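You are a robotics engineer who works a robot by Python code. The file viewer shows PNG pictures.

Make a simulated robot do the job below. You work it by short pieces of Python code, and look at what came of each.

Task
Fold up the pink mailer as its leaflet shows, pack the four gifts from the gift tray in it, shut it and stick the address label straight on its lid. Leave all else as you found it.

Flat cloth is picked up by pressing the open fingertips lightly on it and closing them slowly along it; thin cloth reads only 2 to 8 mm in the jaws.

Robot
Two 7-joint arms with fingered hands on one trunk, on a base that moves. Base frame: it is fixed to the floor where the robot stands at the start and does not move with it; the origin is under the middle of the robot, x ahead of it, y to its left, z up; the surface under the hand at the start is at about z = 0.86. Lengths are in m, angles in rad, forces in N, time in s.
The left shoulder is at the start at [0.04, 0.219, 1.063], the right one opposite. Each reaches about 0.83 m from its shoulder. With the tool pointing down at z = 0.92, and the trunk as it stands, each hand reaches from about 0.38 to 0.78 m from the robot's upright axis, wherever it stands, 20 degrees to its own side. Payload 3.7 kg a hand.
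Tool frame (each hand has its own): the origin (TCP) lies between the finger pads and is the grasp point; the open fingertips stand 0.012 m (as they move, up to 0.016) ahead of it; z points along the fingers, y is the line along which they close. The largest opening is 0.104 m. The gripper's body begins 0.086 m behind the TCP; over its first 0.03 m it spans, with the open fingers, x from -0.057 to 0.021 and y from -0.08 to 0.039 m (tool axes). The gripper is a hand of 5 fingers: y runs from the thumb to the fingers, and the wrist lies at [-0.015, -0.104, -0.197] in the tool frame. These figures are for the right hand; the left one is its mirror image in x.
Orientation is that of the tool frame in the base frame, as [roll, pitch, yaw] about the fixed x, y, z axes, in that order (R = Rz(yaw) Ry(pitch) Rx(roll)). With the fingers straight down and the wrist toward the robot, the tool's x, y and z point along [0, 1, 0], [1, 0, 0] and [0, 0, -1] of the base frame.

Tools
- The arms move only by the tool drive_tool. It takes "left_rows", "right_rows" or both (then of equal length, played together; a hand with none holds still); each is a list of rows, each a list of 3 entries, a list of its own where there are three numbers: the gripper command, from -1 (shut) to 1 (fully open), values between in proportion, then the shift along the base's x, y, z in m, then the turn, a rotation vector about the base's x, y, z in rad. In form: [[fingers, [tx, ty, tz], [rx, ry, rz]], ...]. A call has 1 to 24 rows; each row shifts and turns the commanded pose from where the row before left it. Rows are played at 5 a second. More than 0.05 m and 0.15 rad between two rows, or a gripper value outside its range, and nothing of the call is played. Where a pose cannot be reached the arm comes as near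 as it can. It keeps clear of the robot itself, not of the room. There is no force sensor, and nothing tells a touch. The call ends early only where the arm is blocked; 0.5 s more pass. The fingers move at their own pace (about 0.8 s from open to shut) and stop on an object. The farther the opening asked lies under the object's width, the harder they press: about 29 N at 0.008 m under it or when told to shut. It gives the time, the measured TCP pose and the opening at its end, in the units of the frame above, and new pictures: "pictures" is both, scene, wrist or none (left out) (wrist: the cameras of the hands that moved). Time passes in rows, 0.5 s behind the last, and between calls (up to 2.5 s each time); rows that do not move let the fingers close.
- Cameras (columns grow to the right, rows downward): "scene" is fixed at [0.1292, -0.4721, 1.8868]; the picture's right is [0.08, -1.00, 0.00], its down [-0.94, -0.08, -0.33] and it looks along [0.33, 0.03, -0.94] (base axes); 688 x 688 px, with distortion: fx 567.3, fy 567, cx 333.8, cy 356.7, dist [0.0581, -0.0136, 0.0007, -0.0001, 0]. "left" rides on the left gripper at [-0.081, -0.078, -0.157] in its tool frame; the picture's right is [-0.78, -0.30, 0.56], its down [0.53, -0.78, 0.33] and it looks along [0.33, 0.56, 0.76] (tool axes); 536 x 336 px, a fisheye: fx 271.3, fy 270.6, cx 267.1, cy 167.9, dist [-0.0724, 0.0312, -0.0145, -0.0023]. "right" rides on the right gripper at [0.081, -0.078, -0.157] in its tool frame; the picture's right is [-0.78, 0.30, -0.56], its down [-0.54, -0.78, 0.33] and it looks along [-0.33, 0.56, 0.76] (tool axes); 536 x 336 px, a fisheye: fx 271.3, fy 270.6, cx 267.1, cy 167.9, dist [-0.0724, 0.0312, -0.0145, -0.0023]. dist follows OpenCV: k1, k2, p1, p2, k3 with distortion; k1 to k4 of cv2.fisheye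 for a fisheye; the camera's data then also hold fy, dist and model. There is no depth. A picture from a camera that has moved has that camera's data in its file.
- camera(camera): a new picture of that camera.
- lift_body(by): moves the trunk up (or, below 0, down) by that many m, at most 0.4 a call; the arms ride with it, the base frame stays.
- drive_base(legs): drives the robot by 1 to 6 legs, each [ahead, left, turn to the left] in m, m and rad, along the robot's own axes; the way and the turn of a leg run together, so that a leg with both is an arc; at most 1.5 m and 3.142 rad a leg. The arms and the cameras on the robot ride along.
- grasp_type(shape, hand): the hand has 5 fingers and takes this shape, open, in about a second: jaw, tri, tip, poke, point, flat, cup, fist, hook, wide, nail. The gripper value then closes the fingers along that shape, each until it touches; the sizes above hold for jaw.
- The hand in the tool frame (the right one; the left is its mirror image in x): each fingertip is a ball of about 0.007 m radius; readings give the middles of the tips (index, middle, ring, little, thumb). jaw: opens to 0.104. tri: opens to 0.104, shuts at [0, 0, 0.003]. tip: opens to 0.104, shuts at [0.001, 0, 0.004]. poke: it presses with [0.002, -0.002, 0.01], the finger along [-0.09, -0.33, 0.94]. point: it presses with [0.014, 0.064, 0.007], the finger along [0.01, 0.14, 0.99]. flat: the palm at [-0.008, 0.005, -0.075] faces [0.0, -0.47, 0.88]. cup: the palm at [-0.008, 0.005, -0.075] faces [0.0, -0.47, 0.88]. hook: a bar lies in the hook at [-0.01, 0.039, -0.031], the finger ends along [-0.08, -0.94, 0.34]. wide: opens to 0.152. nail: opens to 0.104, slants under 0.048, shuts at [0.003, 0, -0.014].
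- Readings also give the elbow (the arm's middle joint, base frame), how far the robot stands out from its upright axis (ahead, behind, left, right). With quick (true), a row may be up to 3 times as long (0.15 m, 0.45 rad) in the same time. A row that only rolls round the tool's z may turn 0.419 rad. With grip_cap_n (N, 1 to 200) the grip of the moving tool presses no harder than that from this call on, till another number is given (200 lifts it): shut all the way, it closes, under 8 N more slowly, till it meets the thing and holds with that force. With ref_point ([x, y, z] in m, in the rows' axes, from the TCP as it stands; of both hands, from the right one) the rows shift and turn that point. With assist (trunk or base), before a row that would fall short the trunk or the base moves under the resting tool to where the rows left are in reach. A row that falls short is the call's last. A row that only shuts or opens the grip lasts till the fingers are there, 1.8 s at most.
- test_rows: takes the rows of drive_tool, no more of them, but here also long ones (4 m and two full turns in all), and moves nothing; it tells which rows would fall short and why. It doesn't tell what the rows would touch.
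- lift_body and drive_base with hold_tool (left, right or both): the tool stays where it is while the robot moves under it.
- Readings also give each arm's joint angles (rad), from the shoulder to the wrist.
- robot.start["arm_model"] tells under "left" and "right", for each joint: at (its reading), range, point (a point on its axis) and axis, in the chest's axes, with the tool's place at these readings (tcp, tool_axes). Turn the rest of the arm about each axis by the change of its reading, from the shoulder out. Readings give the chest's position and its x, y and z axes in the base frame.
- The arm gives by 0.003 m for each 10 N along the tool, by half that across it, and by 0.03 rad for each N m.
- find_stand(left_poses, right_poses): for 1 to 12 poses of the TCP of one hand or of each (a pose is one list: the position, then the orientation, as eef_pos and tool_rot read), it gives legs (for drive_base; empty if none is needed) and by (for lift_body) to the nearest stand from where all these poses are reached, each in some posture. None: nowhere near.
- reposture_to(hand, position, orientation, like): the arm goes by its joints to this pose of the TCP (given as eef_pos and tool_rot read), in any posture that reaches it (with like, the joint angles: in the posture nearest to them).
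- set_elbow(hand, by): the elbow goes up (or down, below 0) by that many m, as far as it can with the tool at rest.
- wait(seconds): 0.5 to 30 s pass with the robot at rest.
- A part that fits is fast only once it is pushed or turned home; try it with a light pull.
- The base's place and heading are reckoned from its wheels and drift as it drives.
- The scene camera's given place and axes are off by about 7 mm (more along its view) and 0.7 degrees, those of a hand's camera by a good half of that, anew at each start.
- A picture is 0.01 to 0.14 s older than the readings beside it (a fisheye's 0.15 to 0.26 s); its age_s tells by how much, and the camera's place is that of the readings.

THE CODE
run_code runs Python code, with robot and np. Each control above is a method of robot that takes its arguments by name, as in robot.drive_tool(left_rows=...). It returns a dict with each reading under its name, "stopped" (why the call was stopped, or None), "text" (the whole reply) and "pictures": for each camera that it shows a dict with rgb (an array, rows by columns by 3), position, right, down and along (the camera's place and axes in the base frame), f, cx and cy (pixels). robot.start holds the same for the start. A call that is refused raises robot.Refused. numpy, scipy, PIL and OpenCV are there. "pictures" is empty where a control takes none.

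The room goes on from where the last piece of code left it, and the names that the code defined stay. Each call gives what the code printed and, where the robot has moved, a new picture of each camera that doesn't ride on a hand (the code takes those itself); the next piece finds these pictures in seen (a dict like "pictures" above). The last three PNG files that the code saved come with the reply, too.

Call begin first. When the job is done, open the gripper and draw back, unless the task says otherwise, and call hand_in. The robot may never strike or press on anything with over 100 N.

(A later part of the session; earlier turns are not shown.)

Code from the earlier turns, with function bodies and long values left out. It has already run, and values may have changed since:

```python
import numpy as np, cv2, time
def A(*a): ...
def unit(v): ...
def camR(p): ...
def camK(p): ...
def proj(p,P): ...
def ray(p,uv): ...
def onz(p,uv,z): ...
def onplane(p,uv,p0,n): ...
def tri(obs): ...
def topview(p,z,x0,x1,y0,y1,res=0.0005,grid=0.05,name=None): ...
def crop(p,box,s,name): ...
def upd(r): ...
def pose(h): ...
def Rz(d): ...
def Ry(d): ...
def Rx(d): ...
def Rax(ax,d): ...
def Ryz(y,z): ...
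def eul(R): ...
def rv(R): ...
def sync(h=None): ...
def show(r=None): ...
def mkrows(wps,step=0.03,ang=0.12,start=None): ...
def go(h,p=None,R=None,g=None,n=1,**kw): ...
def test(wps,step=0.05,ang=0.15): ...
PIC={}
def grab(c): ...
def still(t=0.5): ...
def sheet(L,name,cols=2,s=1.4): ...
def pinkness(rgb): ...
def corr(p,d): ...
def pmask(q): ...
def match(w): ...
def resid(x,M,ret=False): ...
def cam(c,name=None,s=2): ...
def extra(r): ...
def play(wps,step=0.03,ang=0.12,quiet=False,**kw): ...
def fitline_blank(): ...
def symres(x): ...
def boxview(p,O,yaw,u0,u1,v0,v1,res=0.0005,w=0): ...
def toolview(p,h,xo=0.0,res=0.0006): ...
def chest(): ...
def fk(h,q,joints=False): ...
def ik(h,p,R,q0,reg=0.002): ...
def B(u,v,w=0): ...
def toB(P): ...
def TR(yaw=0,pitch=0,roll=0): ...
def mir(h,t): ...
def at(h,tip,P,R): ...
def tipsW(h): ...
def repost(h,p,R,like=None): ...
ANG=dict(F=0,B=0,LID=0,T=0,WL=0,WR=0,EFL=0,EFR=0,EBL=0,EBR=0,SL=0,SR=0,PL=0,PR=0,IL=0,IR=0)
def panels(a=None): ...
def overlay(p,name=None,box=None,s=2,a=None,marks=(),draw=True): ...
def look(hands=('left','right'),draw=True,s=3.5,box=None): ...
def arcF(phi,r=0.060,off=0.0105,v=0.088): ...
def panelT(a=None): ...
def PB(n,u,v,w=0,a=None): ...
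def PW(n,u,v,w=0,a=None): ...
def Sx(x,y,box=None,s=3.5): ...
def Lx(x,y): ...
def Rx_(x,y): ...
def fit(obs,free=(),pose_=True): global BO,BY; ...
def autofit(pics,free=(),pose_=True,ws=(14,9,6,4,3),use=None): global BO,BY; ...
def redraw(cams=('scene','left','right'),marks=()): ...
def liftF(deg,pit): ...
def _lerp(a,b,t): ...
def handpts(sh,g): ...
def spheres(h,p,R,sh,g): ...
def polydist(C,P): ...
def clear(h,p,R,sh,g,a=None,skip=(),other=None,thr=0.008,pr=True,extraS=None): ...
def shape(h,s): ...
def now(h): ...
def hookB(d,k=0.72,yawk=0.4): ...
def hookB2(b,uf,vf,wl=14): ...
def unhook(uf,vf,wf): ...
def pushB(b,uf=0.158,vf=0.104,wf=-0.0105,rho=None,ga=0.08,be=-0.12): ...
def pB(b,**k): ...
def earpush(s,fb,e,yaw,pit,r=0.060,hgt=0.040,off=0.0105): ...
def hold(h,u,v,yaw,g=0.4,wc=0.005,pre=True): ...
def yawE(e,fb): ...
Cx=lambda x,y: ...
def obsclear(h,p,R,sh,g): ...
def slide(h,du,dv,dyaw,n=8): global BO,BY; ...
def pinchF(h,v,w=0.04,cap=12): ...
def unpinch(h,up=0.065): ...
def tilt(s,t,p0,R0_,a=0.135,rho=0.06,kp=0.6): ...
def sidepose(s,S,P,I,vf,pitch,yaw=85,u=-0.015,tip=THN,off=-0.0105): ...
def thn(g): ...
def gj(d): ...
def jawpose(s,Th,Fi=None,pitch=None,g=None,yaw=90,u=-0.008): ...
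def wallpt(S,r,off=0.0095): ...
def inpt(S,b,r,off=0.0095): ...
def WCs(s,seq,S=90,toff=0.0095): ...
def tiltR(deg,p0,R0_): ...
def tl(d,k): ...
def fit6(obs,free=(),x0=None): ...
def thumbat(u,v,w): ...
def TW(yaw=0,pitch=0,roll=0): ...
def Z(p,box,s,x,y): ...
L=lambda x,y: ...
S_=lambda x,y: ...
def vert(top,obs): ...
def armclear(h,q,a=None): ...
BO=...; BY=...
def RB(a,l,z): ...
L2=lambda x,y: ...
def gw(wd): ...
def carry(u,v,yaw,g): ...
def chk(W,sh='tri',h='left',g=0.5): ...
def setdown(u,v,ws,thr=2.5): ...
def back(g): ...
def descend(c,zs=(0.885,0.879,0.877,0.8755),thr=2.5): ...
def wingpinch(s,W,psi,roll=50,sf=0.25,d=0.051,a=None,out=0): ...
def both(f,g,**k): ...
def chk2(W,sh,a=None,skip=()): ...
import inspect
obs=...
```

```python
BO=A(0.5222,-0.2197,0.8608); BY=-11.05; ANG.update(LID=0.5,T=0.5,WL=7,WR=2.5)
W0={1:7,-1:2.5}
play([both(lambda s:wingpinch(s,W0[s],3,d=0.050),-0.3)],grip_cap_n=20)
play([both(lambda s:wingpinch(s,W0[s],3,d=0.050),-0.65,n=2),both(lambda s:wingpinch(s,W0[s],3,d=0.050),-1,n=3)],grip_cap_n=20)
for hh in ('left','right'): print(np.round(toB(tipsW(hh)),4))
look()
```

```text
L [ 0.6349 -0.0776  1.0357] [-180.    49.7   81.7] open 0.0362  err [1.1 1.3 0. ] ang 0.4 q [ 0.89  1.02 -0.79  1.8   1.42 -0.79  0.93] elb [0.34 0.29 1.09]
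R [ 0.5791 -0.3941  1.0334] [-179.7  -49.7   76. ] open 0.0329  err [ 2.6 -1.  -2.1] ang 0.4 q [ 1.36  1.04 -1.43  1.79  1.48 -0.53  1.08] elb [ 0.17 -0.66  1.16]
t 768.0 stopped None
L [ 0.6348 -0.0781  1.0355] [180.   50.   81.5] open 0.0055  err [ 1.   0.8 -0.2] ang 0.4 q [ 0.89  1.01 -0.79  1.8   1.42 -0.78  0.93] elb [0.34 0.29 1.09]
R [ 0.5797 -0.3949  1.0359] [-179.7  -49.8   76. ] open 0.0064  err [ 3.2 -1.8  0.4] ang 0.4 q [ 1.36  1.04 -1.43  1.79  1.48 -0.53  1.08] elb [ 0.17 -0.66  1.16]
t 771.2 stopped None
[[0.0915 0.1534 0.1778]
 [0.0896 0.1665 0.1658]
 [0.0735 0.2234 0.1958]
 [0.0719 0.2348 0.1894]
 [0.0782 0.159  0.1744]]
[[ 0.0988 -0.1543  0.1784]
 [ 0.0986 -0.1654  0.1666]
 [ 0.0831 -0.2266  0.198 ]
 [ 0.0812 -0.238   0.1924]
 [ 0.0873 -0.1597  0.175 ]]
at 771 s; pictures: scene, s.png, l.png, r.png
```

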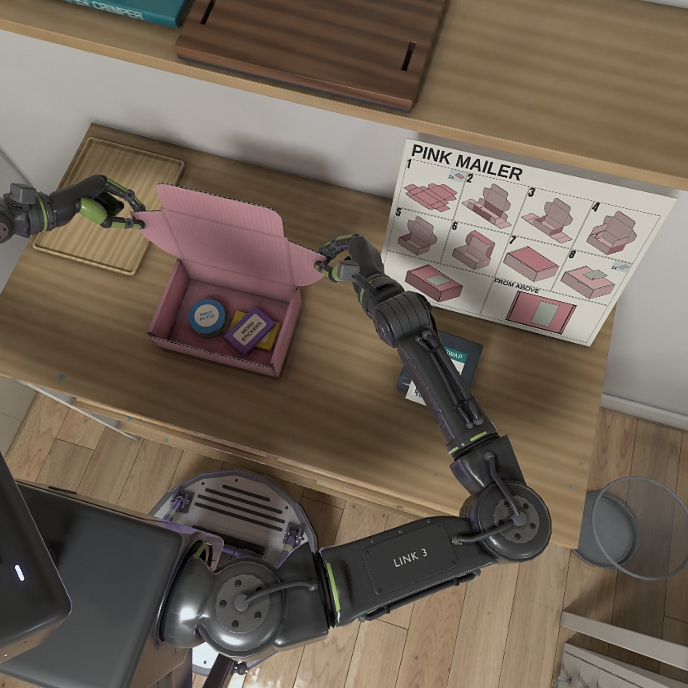

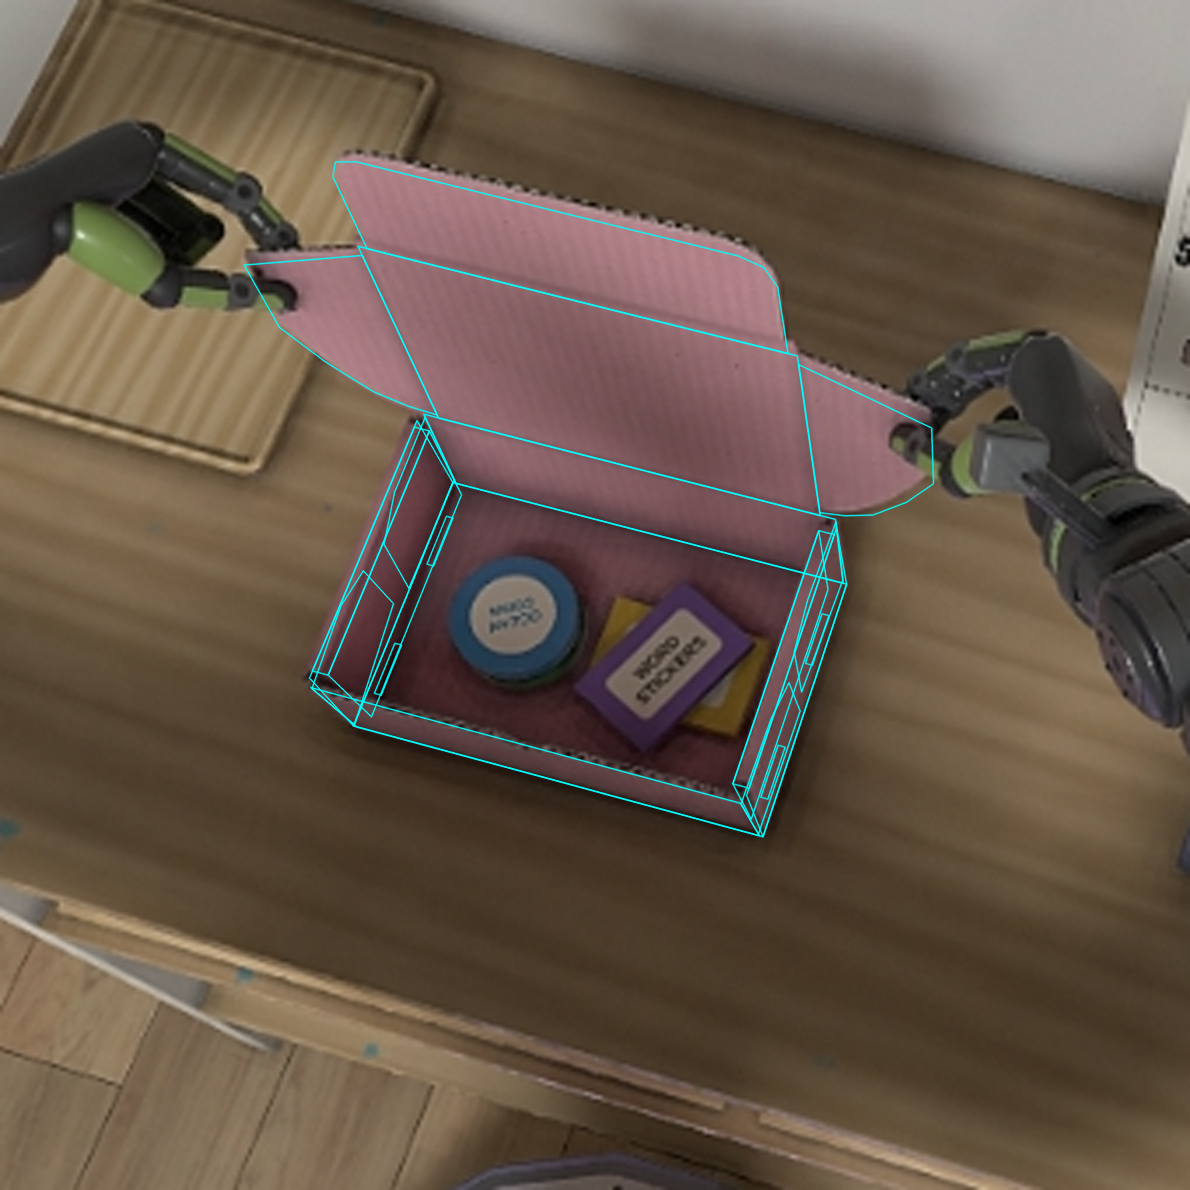

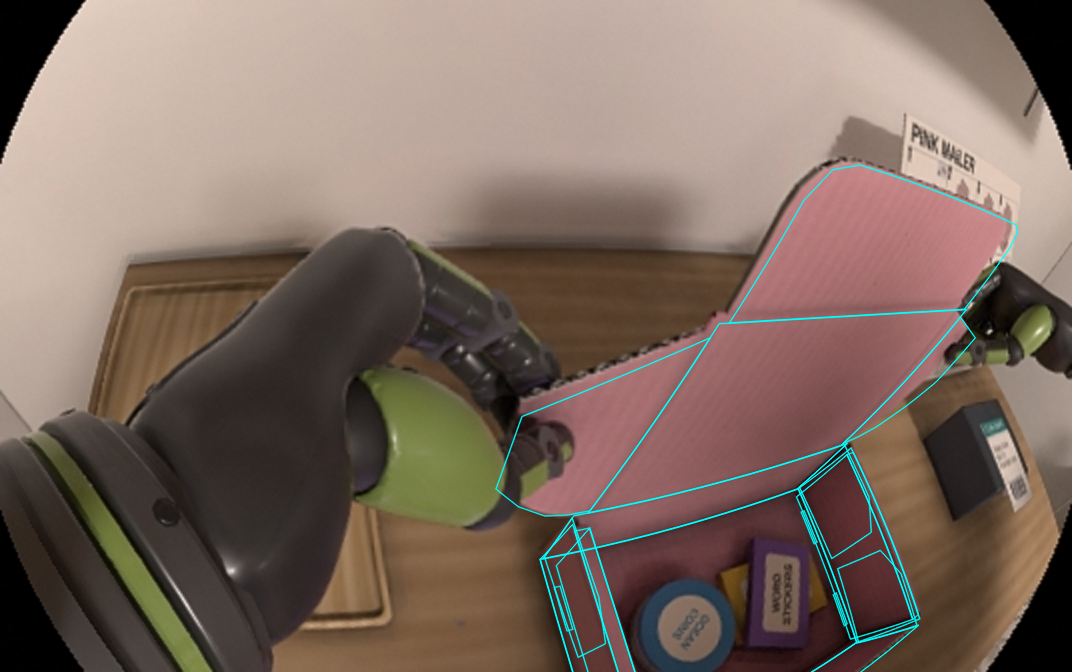

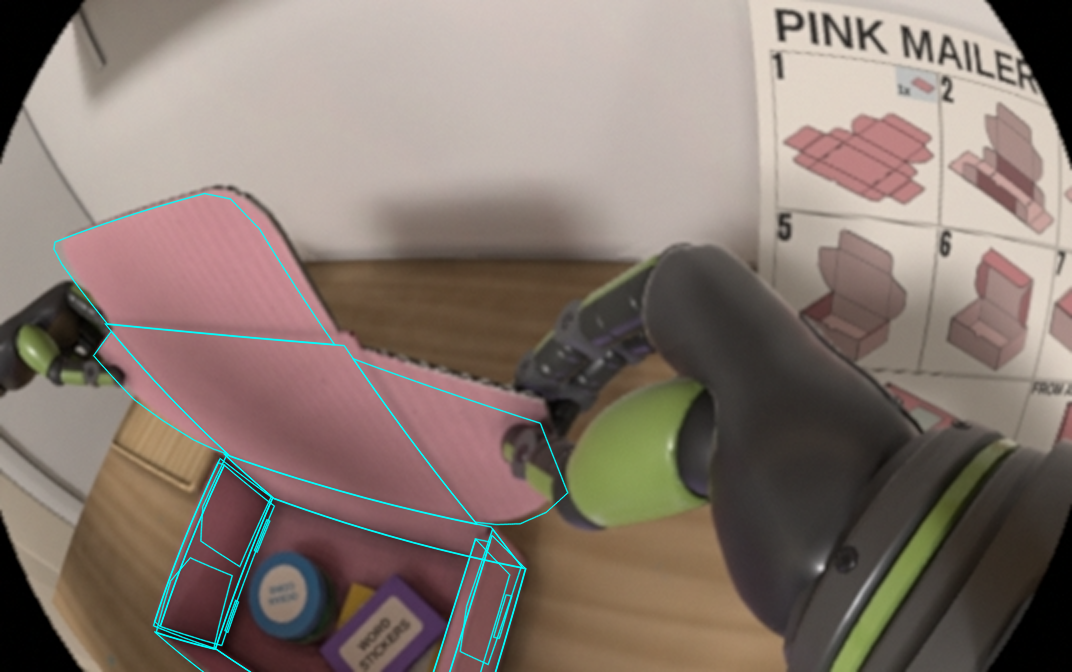

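```python
def wp_(W,psi,lid=2.0,**k): return both(lambda s:wingpinch(s,W,psi,d=0.050,a={'LID':lid}),-1,**k)
Wl=[wp_(12,13,n=2),wp_(20,20,n=2),wp_(30,28,n=2),wp_(40,35,n=2)]
test(Wl+[wp_(50,43),wp_(60,50),wp_(70,53),wp_(80,55)])
play(Wl,step=0.008,ang=0.06)
ANG.update(WL=40,WR=40,LID=1)
look()
```

```text
every row is in reach
left fingertips at the last pose, as now bent (base frame): [[0.591, -0.109, 1.041], [0.582, -0.101, 1.028], [0.531, -0.069, 1.058], [0.523, -0.061, 1.052], [0.577, -0.114, 1.036]]
right fingertips at the last pose, as now bent (base frame): [[0.545, -0.349, 1.039], [0.536, -0.353, 1.027], [0.473, -0.367, 1.058], [0.462, -0.371, 1.053], [0.535, -0.34, 1.035]]
L [ 0.606  -0.0797  1.0363] [-179.9   49.8  114.5] open 0.0053  err [ 3.9  4.1 -0.2] ang 0.5 q [ 0.76  0.96 -0.76  2.24  0.5  -1.22  2.  ] elb [0.34 0.28 1.06]
R [ 0.5476 -0.3787  1.0364] [179.9 -49.5  43.9] open 0.0066  err [ 2.5 -3.1 -0.1] ang 0.5 q [ 1.23  0.99 -1.32  2.22  0.48 -1.16  2.28] elb [ 0.18 -0.65  1.14]
t 774.0 stopped None
at 774 s; pictures: scene, s.png, l.png, r.png
```

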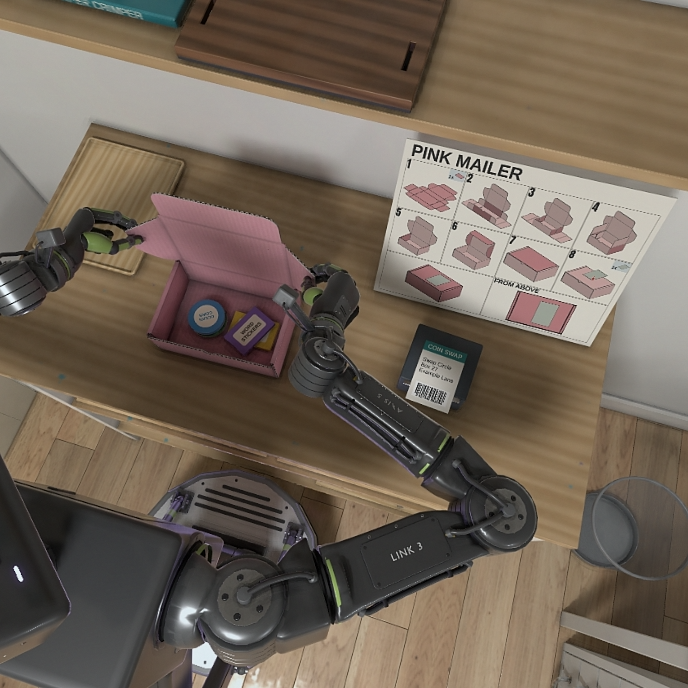

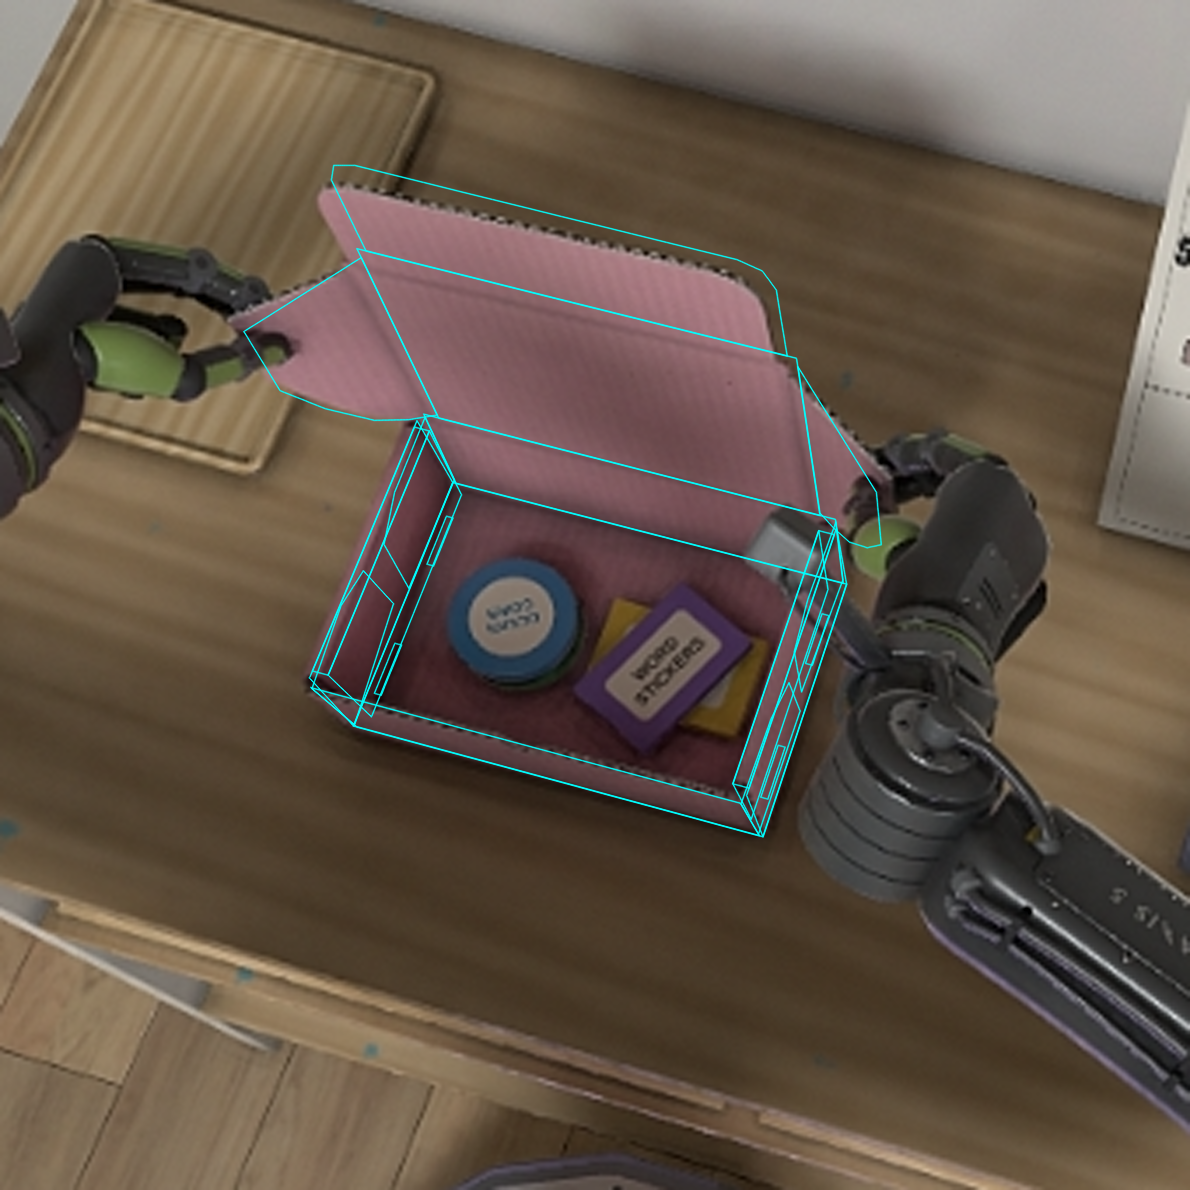

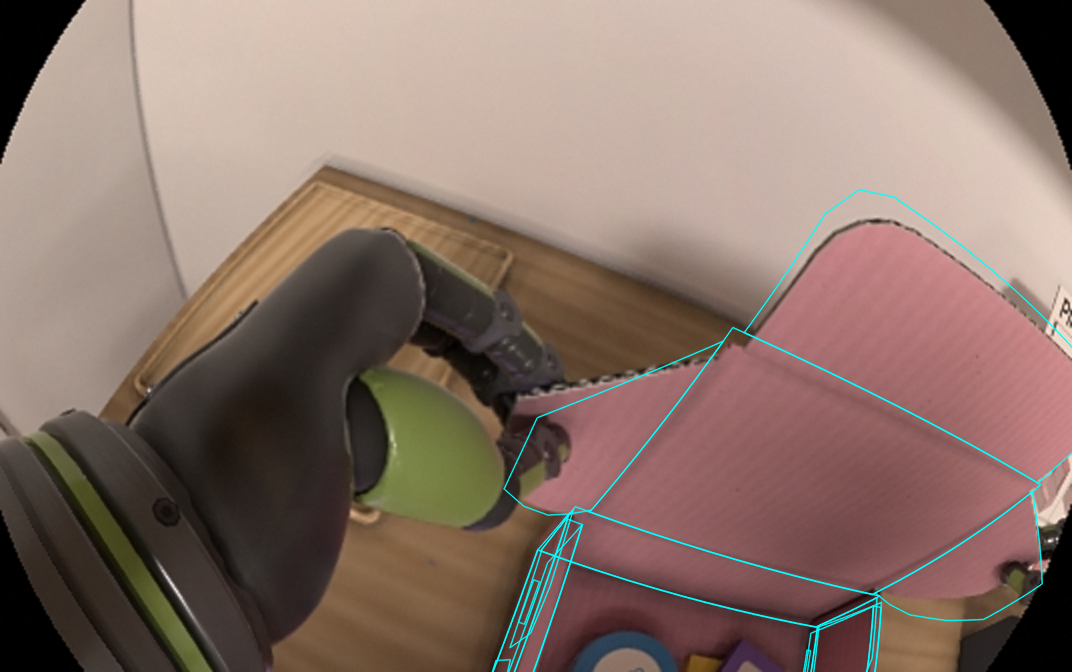

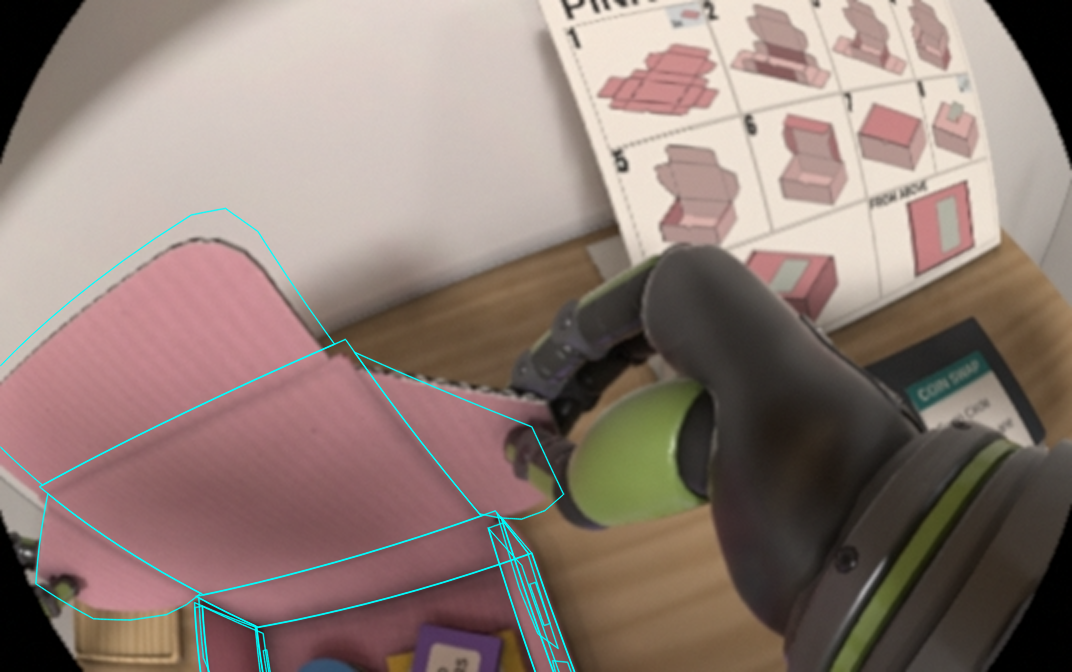

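```python
Wl=[wp_(50,43,n=2),wp_(60,50,n=2),wp_(70,53,n=2),wp_(80,55,n=2)]
chk2(Wl,'tri',a={'WL':80,'WR':80},skip=('t3','i3','m3','t2'))
play(Wl,step=0.008,ang=0.06)
ANG.update(WL=72,WR=72,LID=3)
cam('left');cam('right');cam('scene')
autofit([PIC['left'],PIC['right']],['LID','WL','WR','T'],pose_=False,ws=(14,9,6,4,3))
look()
```

```text
left hand (6.3, 'i2', 'WL') arm 147 err 0.0 elbow z 1.02 printer 458
right hand (6.3, 'i2', 'WR') arm 147 err 0.0 elbow z 1.11 printer 150
L [ 0.5811 -0.1053  1.0379] [180.   50.2 134.5] open 0.0051  err [2.9 4.1 0.9] ang 0.6 q [ 0.83  0.65 -0.91  2.32  0.13 -1.81  2.26] elb [0.38 0.2  1.02]
R [ 0.5347 -0.3474  1.0381] [179.5 -49.9  23.9] open 0.0069  err [ 2.1 -4.4  1.1] ang 0.6 q [ 1.22  0.67 -1.35  2.28  0.3  -1.79  2.6 ] elb [ 0.26 -0.59  1.11]
t 776.5 stopped None
BO [ 0.5222 -0.2197  0.8608] BY -11.05 {'LID': 0.3, 'WL': 73.2, 'WR': 72.6, 'T': 0.5} n 127 med 1.14
at 776 s; pictures: scene, s.png, l.png, r.png
```

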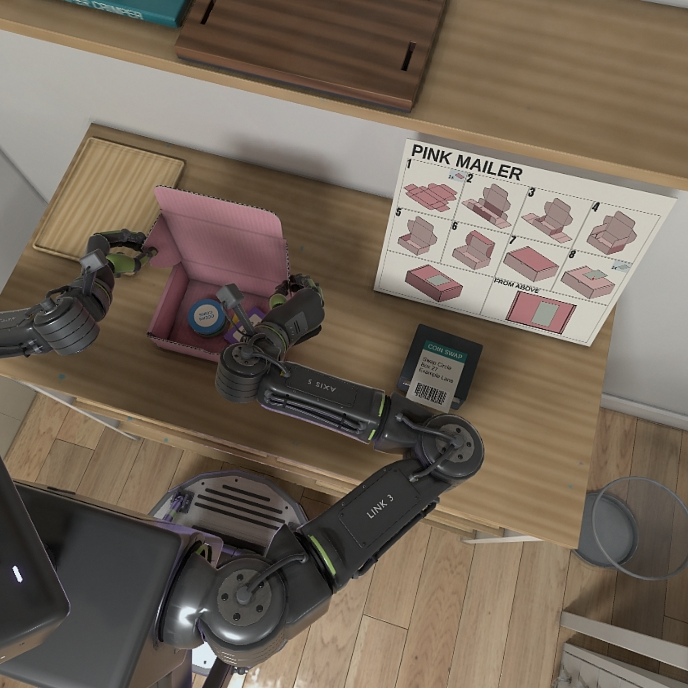

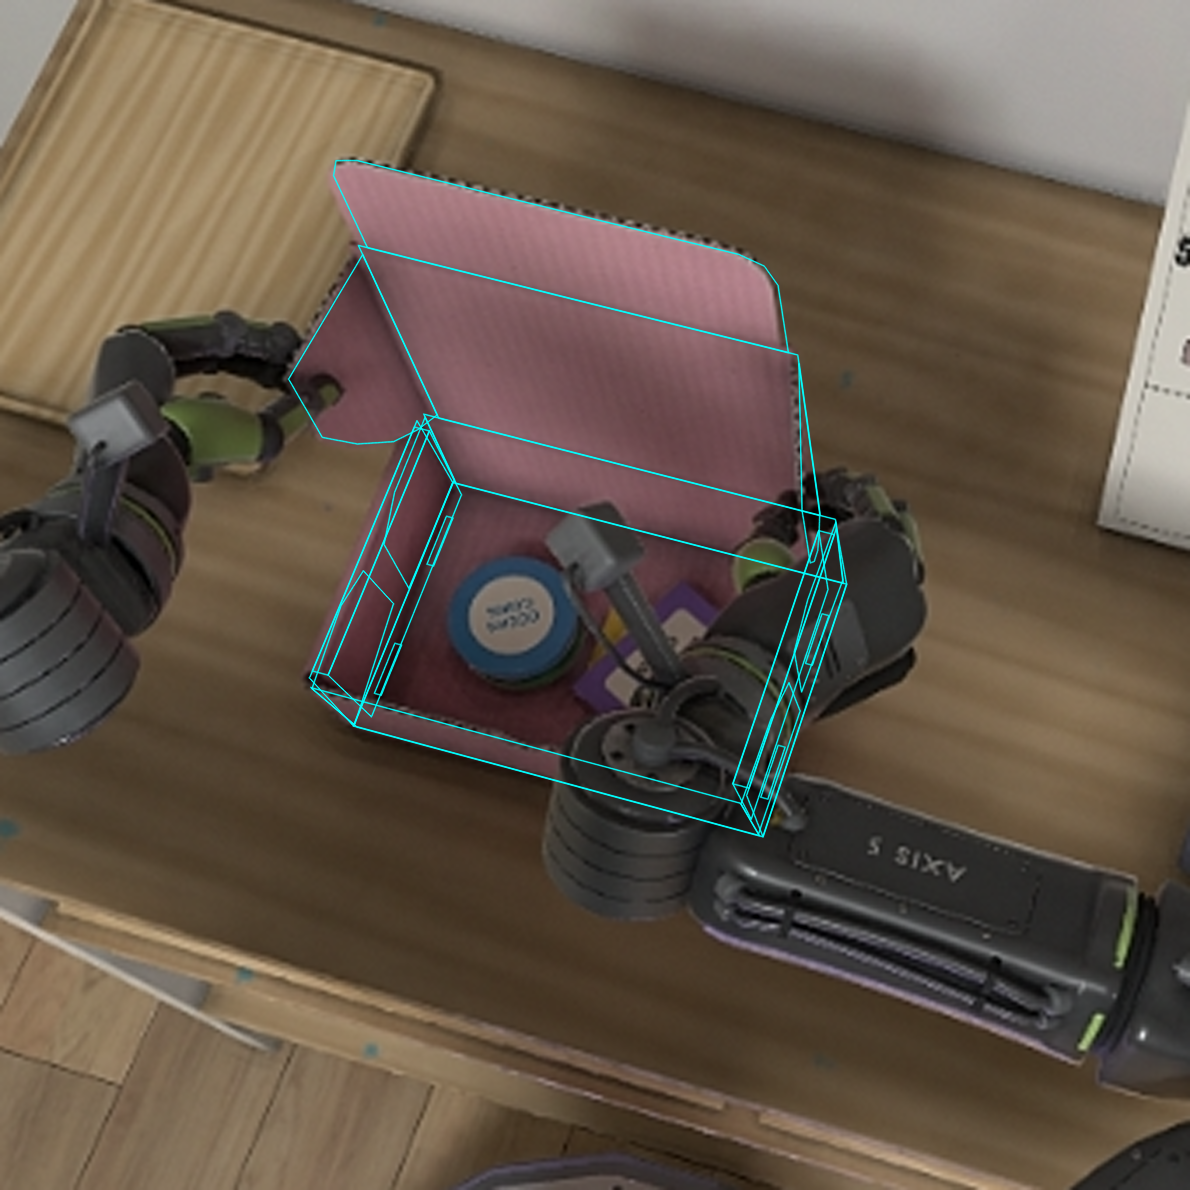

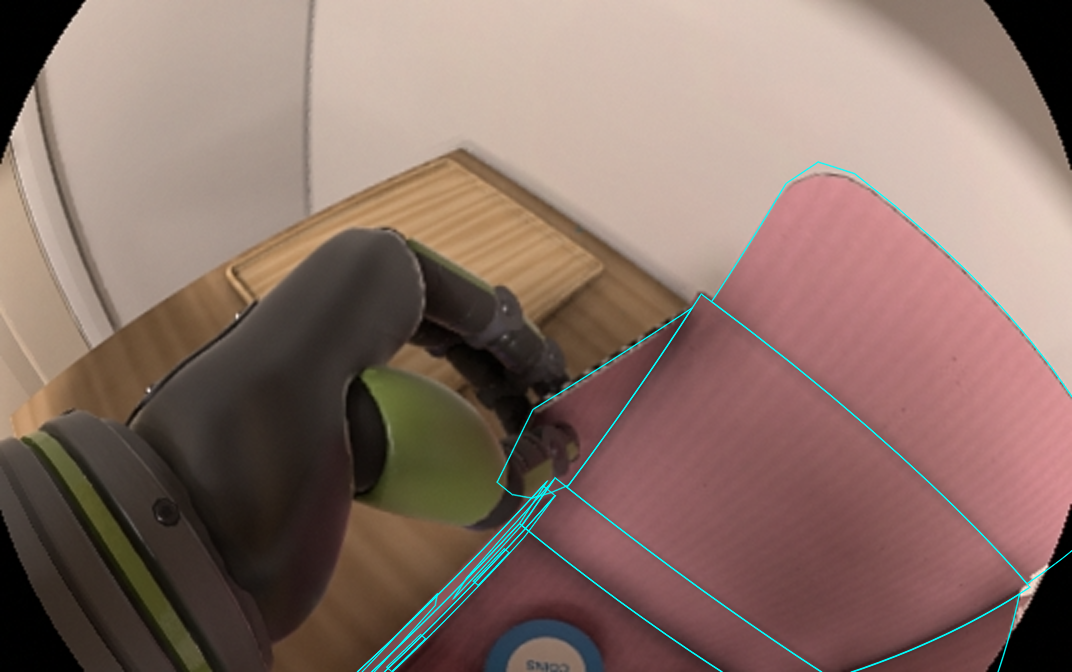

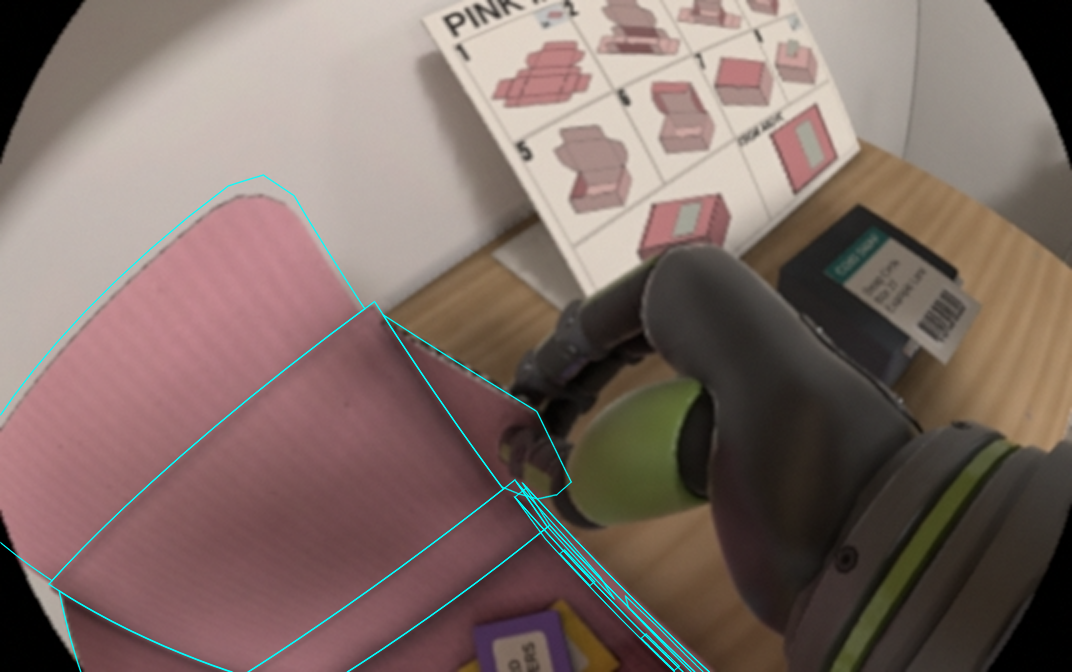

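```python
Wl=[wp_(88,55,lid=1,n=2),wp_(96,55,lid=1,n=2)]
test(Wl)
chk2(Wl[-1:],'tri',a={'WL':90,'WR':90},skip=('t3','i3','m3'))
for s,hh in((1,'left'),(-1,'right')):
    p,R=wingpinch(s,92,55,d=0.05); clear(hh,p,R,'tri',-0.95,{'WL':92,'WR':92})
```

```text
every row is in reach
left fingertips at the last pose, as now bent (base frame): [[0.59, -0.122, 1.043], [0.58, -0.116, 1.03], [0.529, -0.078, 1.061], [0.52, -0.07, 1.055], [0.576, -0.129, 1.038]]
right fingertips at the last pose, as now bent (base frame): [[0.549, -0.337, 1.04], [0.537, -0.34, 1.029], [0.477, -0.354, 1.059], [0.465, -0.358, 1.054], [0.539, -0.326, 1.037]]
left hand (-4.3, 't2', 'WL') arm 150 err 0.0 elbow z 1.02 printer 445
right hand (-4.3, 't2', 'WR') arm 150 err 0.0 elbow z 1.11 printer 183
   [(-8.1, 't3', 'WL'), (-5.4, 't2', 'WL'), (-4.4, 'i3', 'WL'), (2.1, 'm3', 'WL'), (7.0, 'i2', 'WL')]
   [(-8.1, 't3', 'WR'), (-5.4, 't2', 'WR'), (-4.4, 'i3', 'WR'), (2.1, 'm3', 'WR'), (7.0, 'i2', 'WR')]
at 776 s; pictures: scene
```

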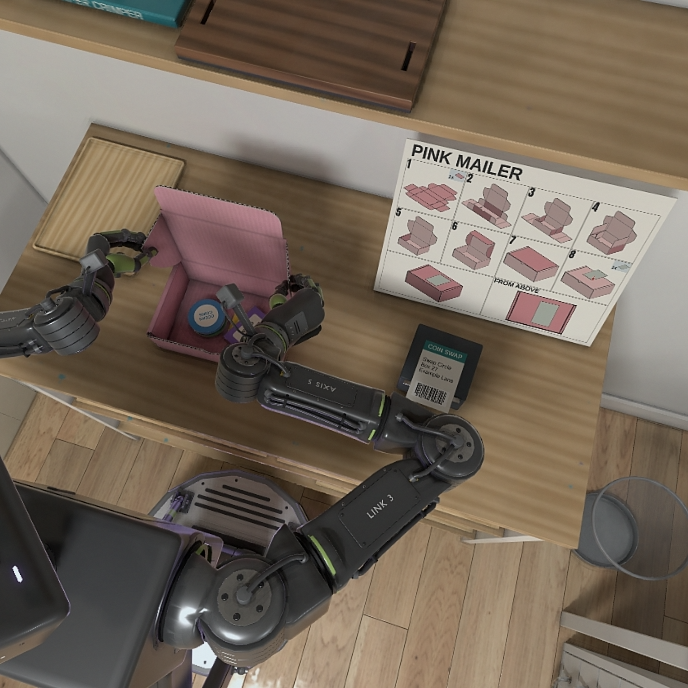

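```python
play(Wl,step=0.008,ang=0.06,grip_cap_n=12)
ANG.update(WL=88,WR=88,LID=0)
cam('left');cam('right');cam('scene')
autofit([PIC['left'],PIC['right'],PIC['scene']],['LID','WL','WR','T'],pose_=False,ws=(9,6,4,3))
look()
```

```text
L [ 0.5794 -0.1177  1.0377] [179.8  50.2 135. ] open 0.004  err [ 3.   5.5 -0.1] ang 1.2 q [ 0.84  0.6  -0.93  2.31  0.1  -1.85  2.26] elb [0.38 0.19 1.02]
R [ 0.5393 -0.3357  1.0378] [179.7 -49.8  23.2] open 0.006  err [ 3.2 -6.2 -0. ] ang 1.0 q [ 1.22  0.62 -1.35  2.25  0.3  -1.83  2.61] elb [ 0.27 -0.58  1.11]
t 777.8 stopped None
BO [ 0.5222 -0.2197  0.8608] BY -11.05 {'LID': -1.1, 'WL': 87.1, 'WR': 83.8, 'T': -0.5} n 354 med 0.69
at 778 s; pictures: scene, s.png, l.png, r.png
```

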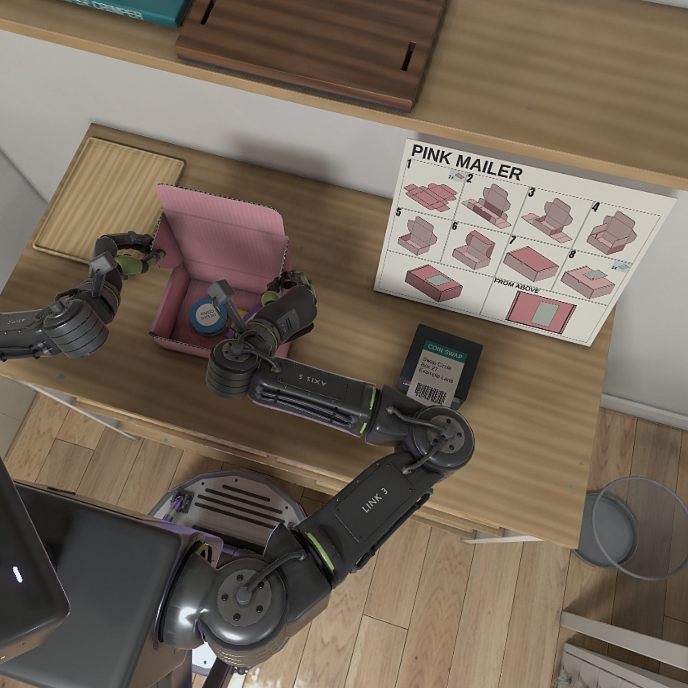

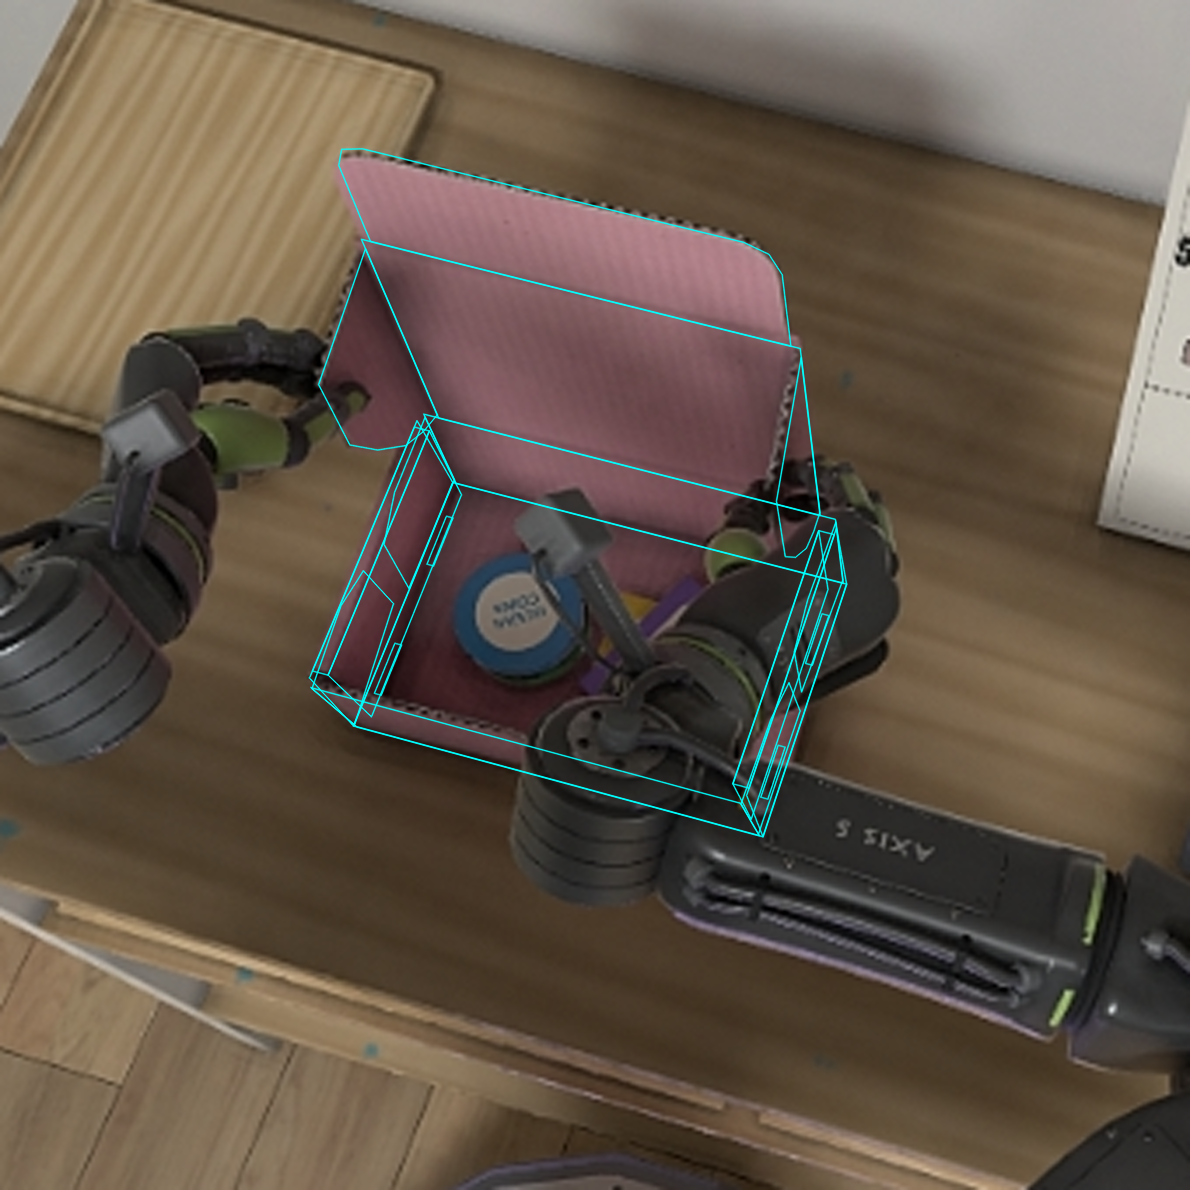

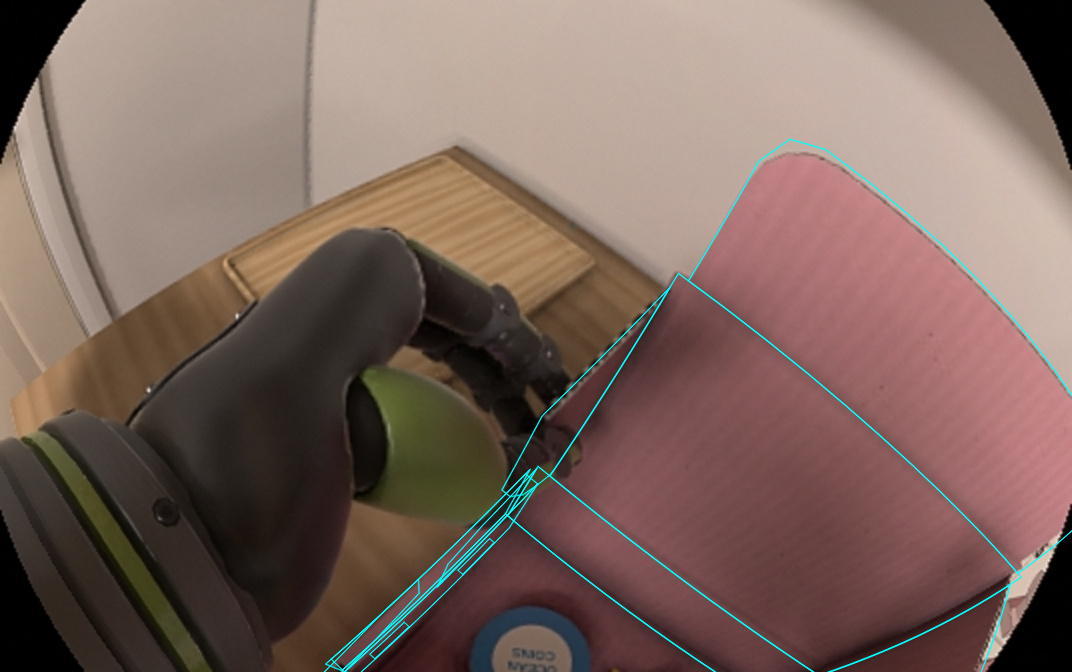

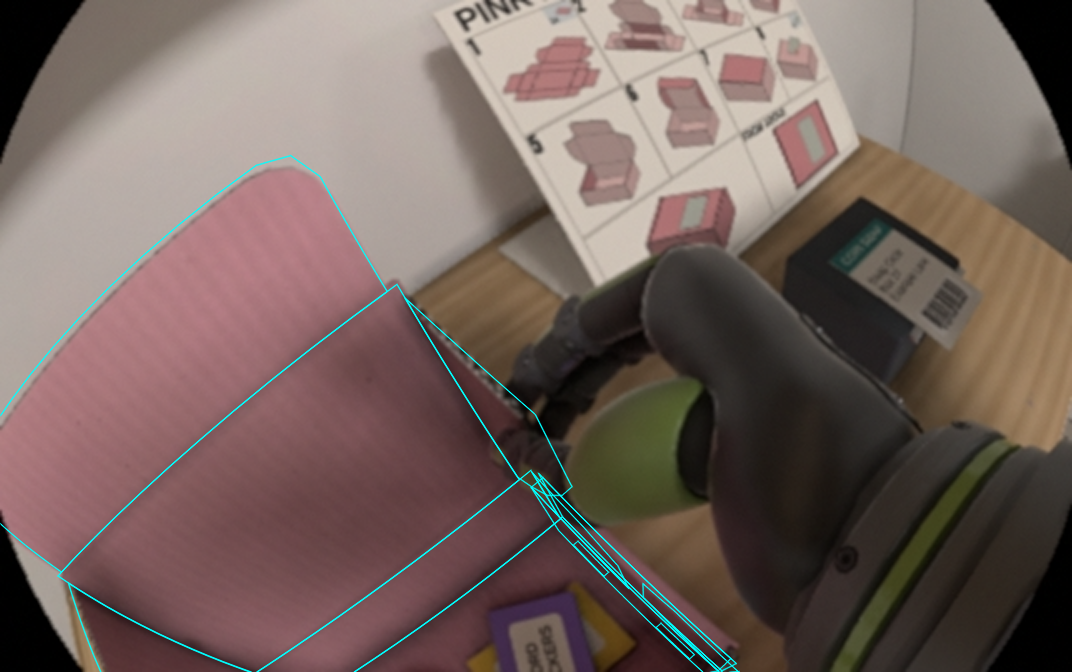

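```python
play([wp_(80,55,lid=1,n=2),wp_(65,52,lid=1,n=3)],step=0.008,ang=0.06)
f0=lambda s,out=0,W=63,psi=52: wingpinch(s,W,psi,d=0.05,a={'LID':1},out=out)
ANG.update(WL=61,WR=61,LID=0)
Wl=[both(lambda s:f0(s),-0.4,n=3),both(lambda s:f0(s,0.045),-0.4),both(lambda s:f0(s,0.08,psi=40),-0.3)]
chk2(Wl[1:],'tri')
play(Wl,step=0.015,grip_cap_n=200)
cam('left');cam('right');cam('scene')
autofit([PIC['left'],PIC['right'],PIC['scene']],['LID','WL','WR','T'],pose_=True,ws=(9,6,4,3))
look()
```

```text
L [ 0.5893 -0.0981  1.0376] [-179.5   50.3  131.5] open 0.0054  err [2.7 0.3 0. ] ang 0.5 q [ 0.8   0.71 -0.86  2.32  0.19 -1.7   2.21] elb [0.37 0.22 1.03]
R [ 0.5385 -0.3586  1.0368] [-179.9  -49.5   26.9] open 0.0061  err [ 2.2 -2.3 -0.8] ang 0.5 q [ 1.21  0.74 -1.32  2.28  0.33 -1.67  2.53] elb [ 0.25 -0.61  1.11]
t 779.3 stopped None
left hand (0.7, 'i3', 'WL') arm 165 err 0.0 elbow z 1.03 printer 475
right hand (0.7, 'i3', 'WR') arm 165 err 0.0 elbow z 1.12 printer 168
L [ 0.5601 -0.043   1.0896] [-179.6   50.   119.2] open 0.0333  err [1.7 0.1 0.6] ang 0.3 q [ 0.75  1.07 -0.57  2.45  0.64 -1.43  2.06] elb [0.32 0.31 1.09]
R [ 0.4923 -0.398   1.0896] [-179.9  -49.5   39. ] open 0.0335  err [ 2.9 -1.1  0.6] ang 0.5 q [ 1.26  1.1  -1.17  2.44  0.63 -1.37  2.32] elb [ 0.15 -0.66  1.15]
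t 783.4 stopped None
BO [ 0.5257 -0.2219  0.8608] BY -9.37 {'LID': 1.1, 'WL': 54.0, 'WR': 54.5, 'T': 0.1} n 607 med 0.50
at 783 s; pictures: scene, s.png, l.png, r.png
```

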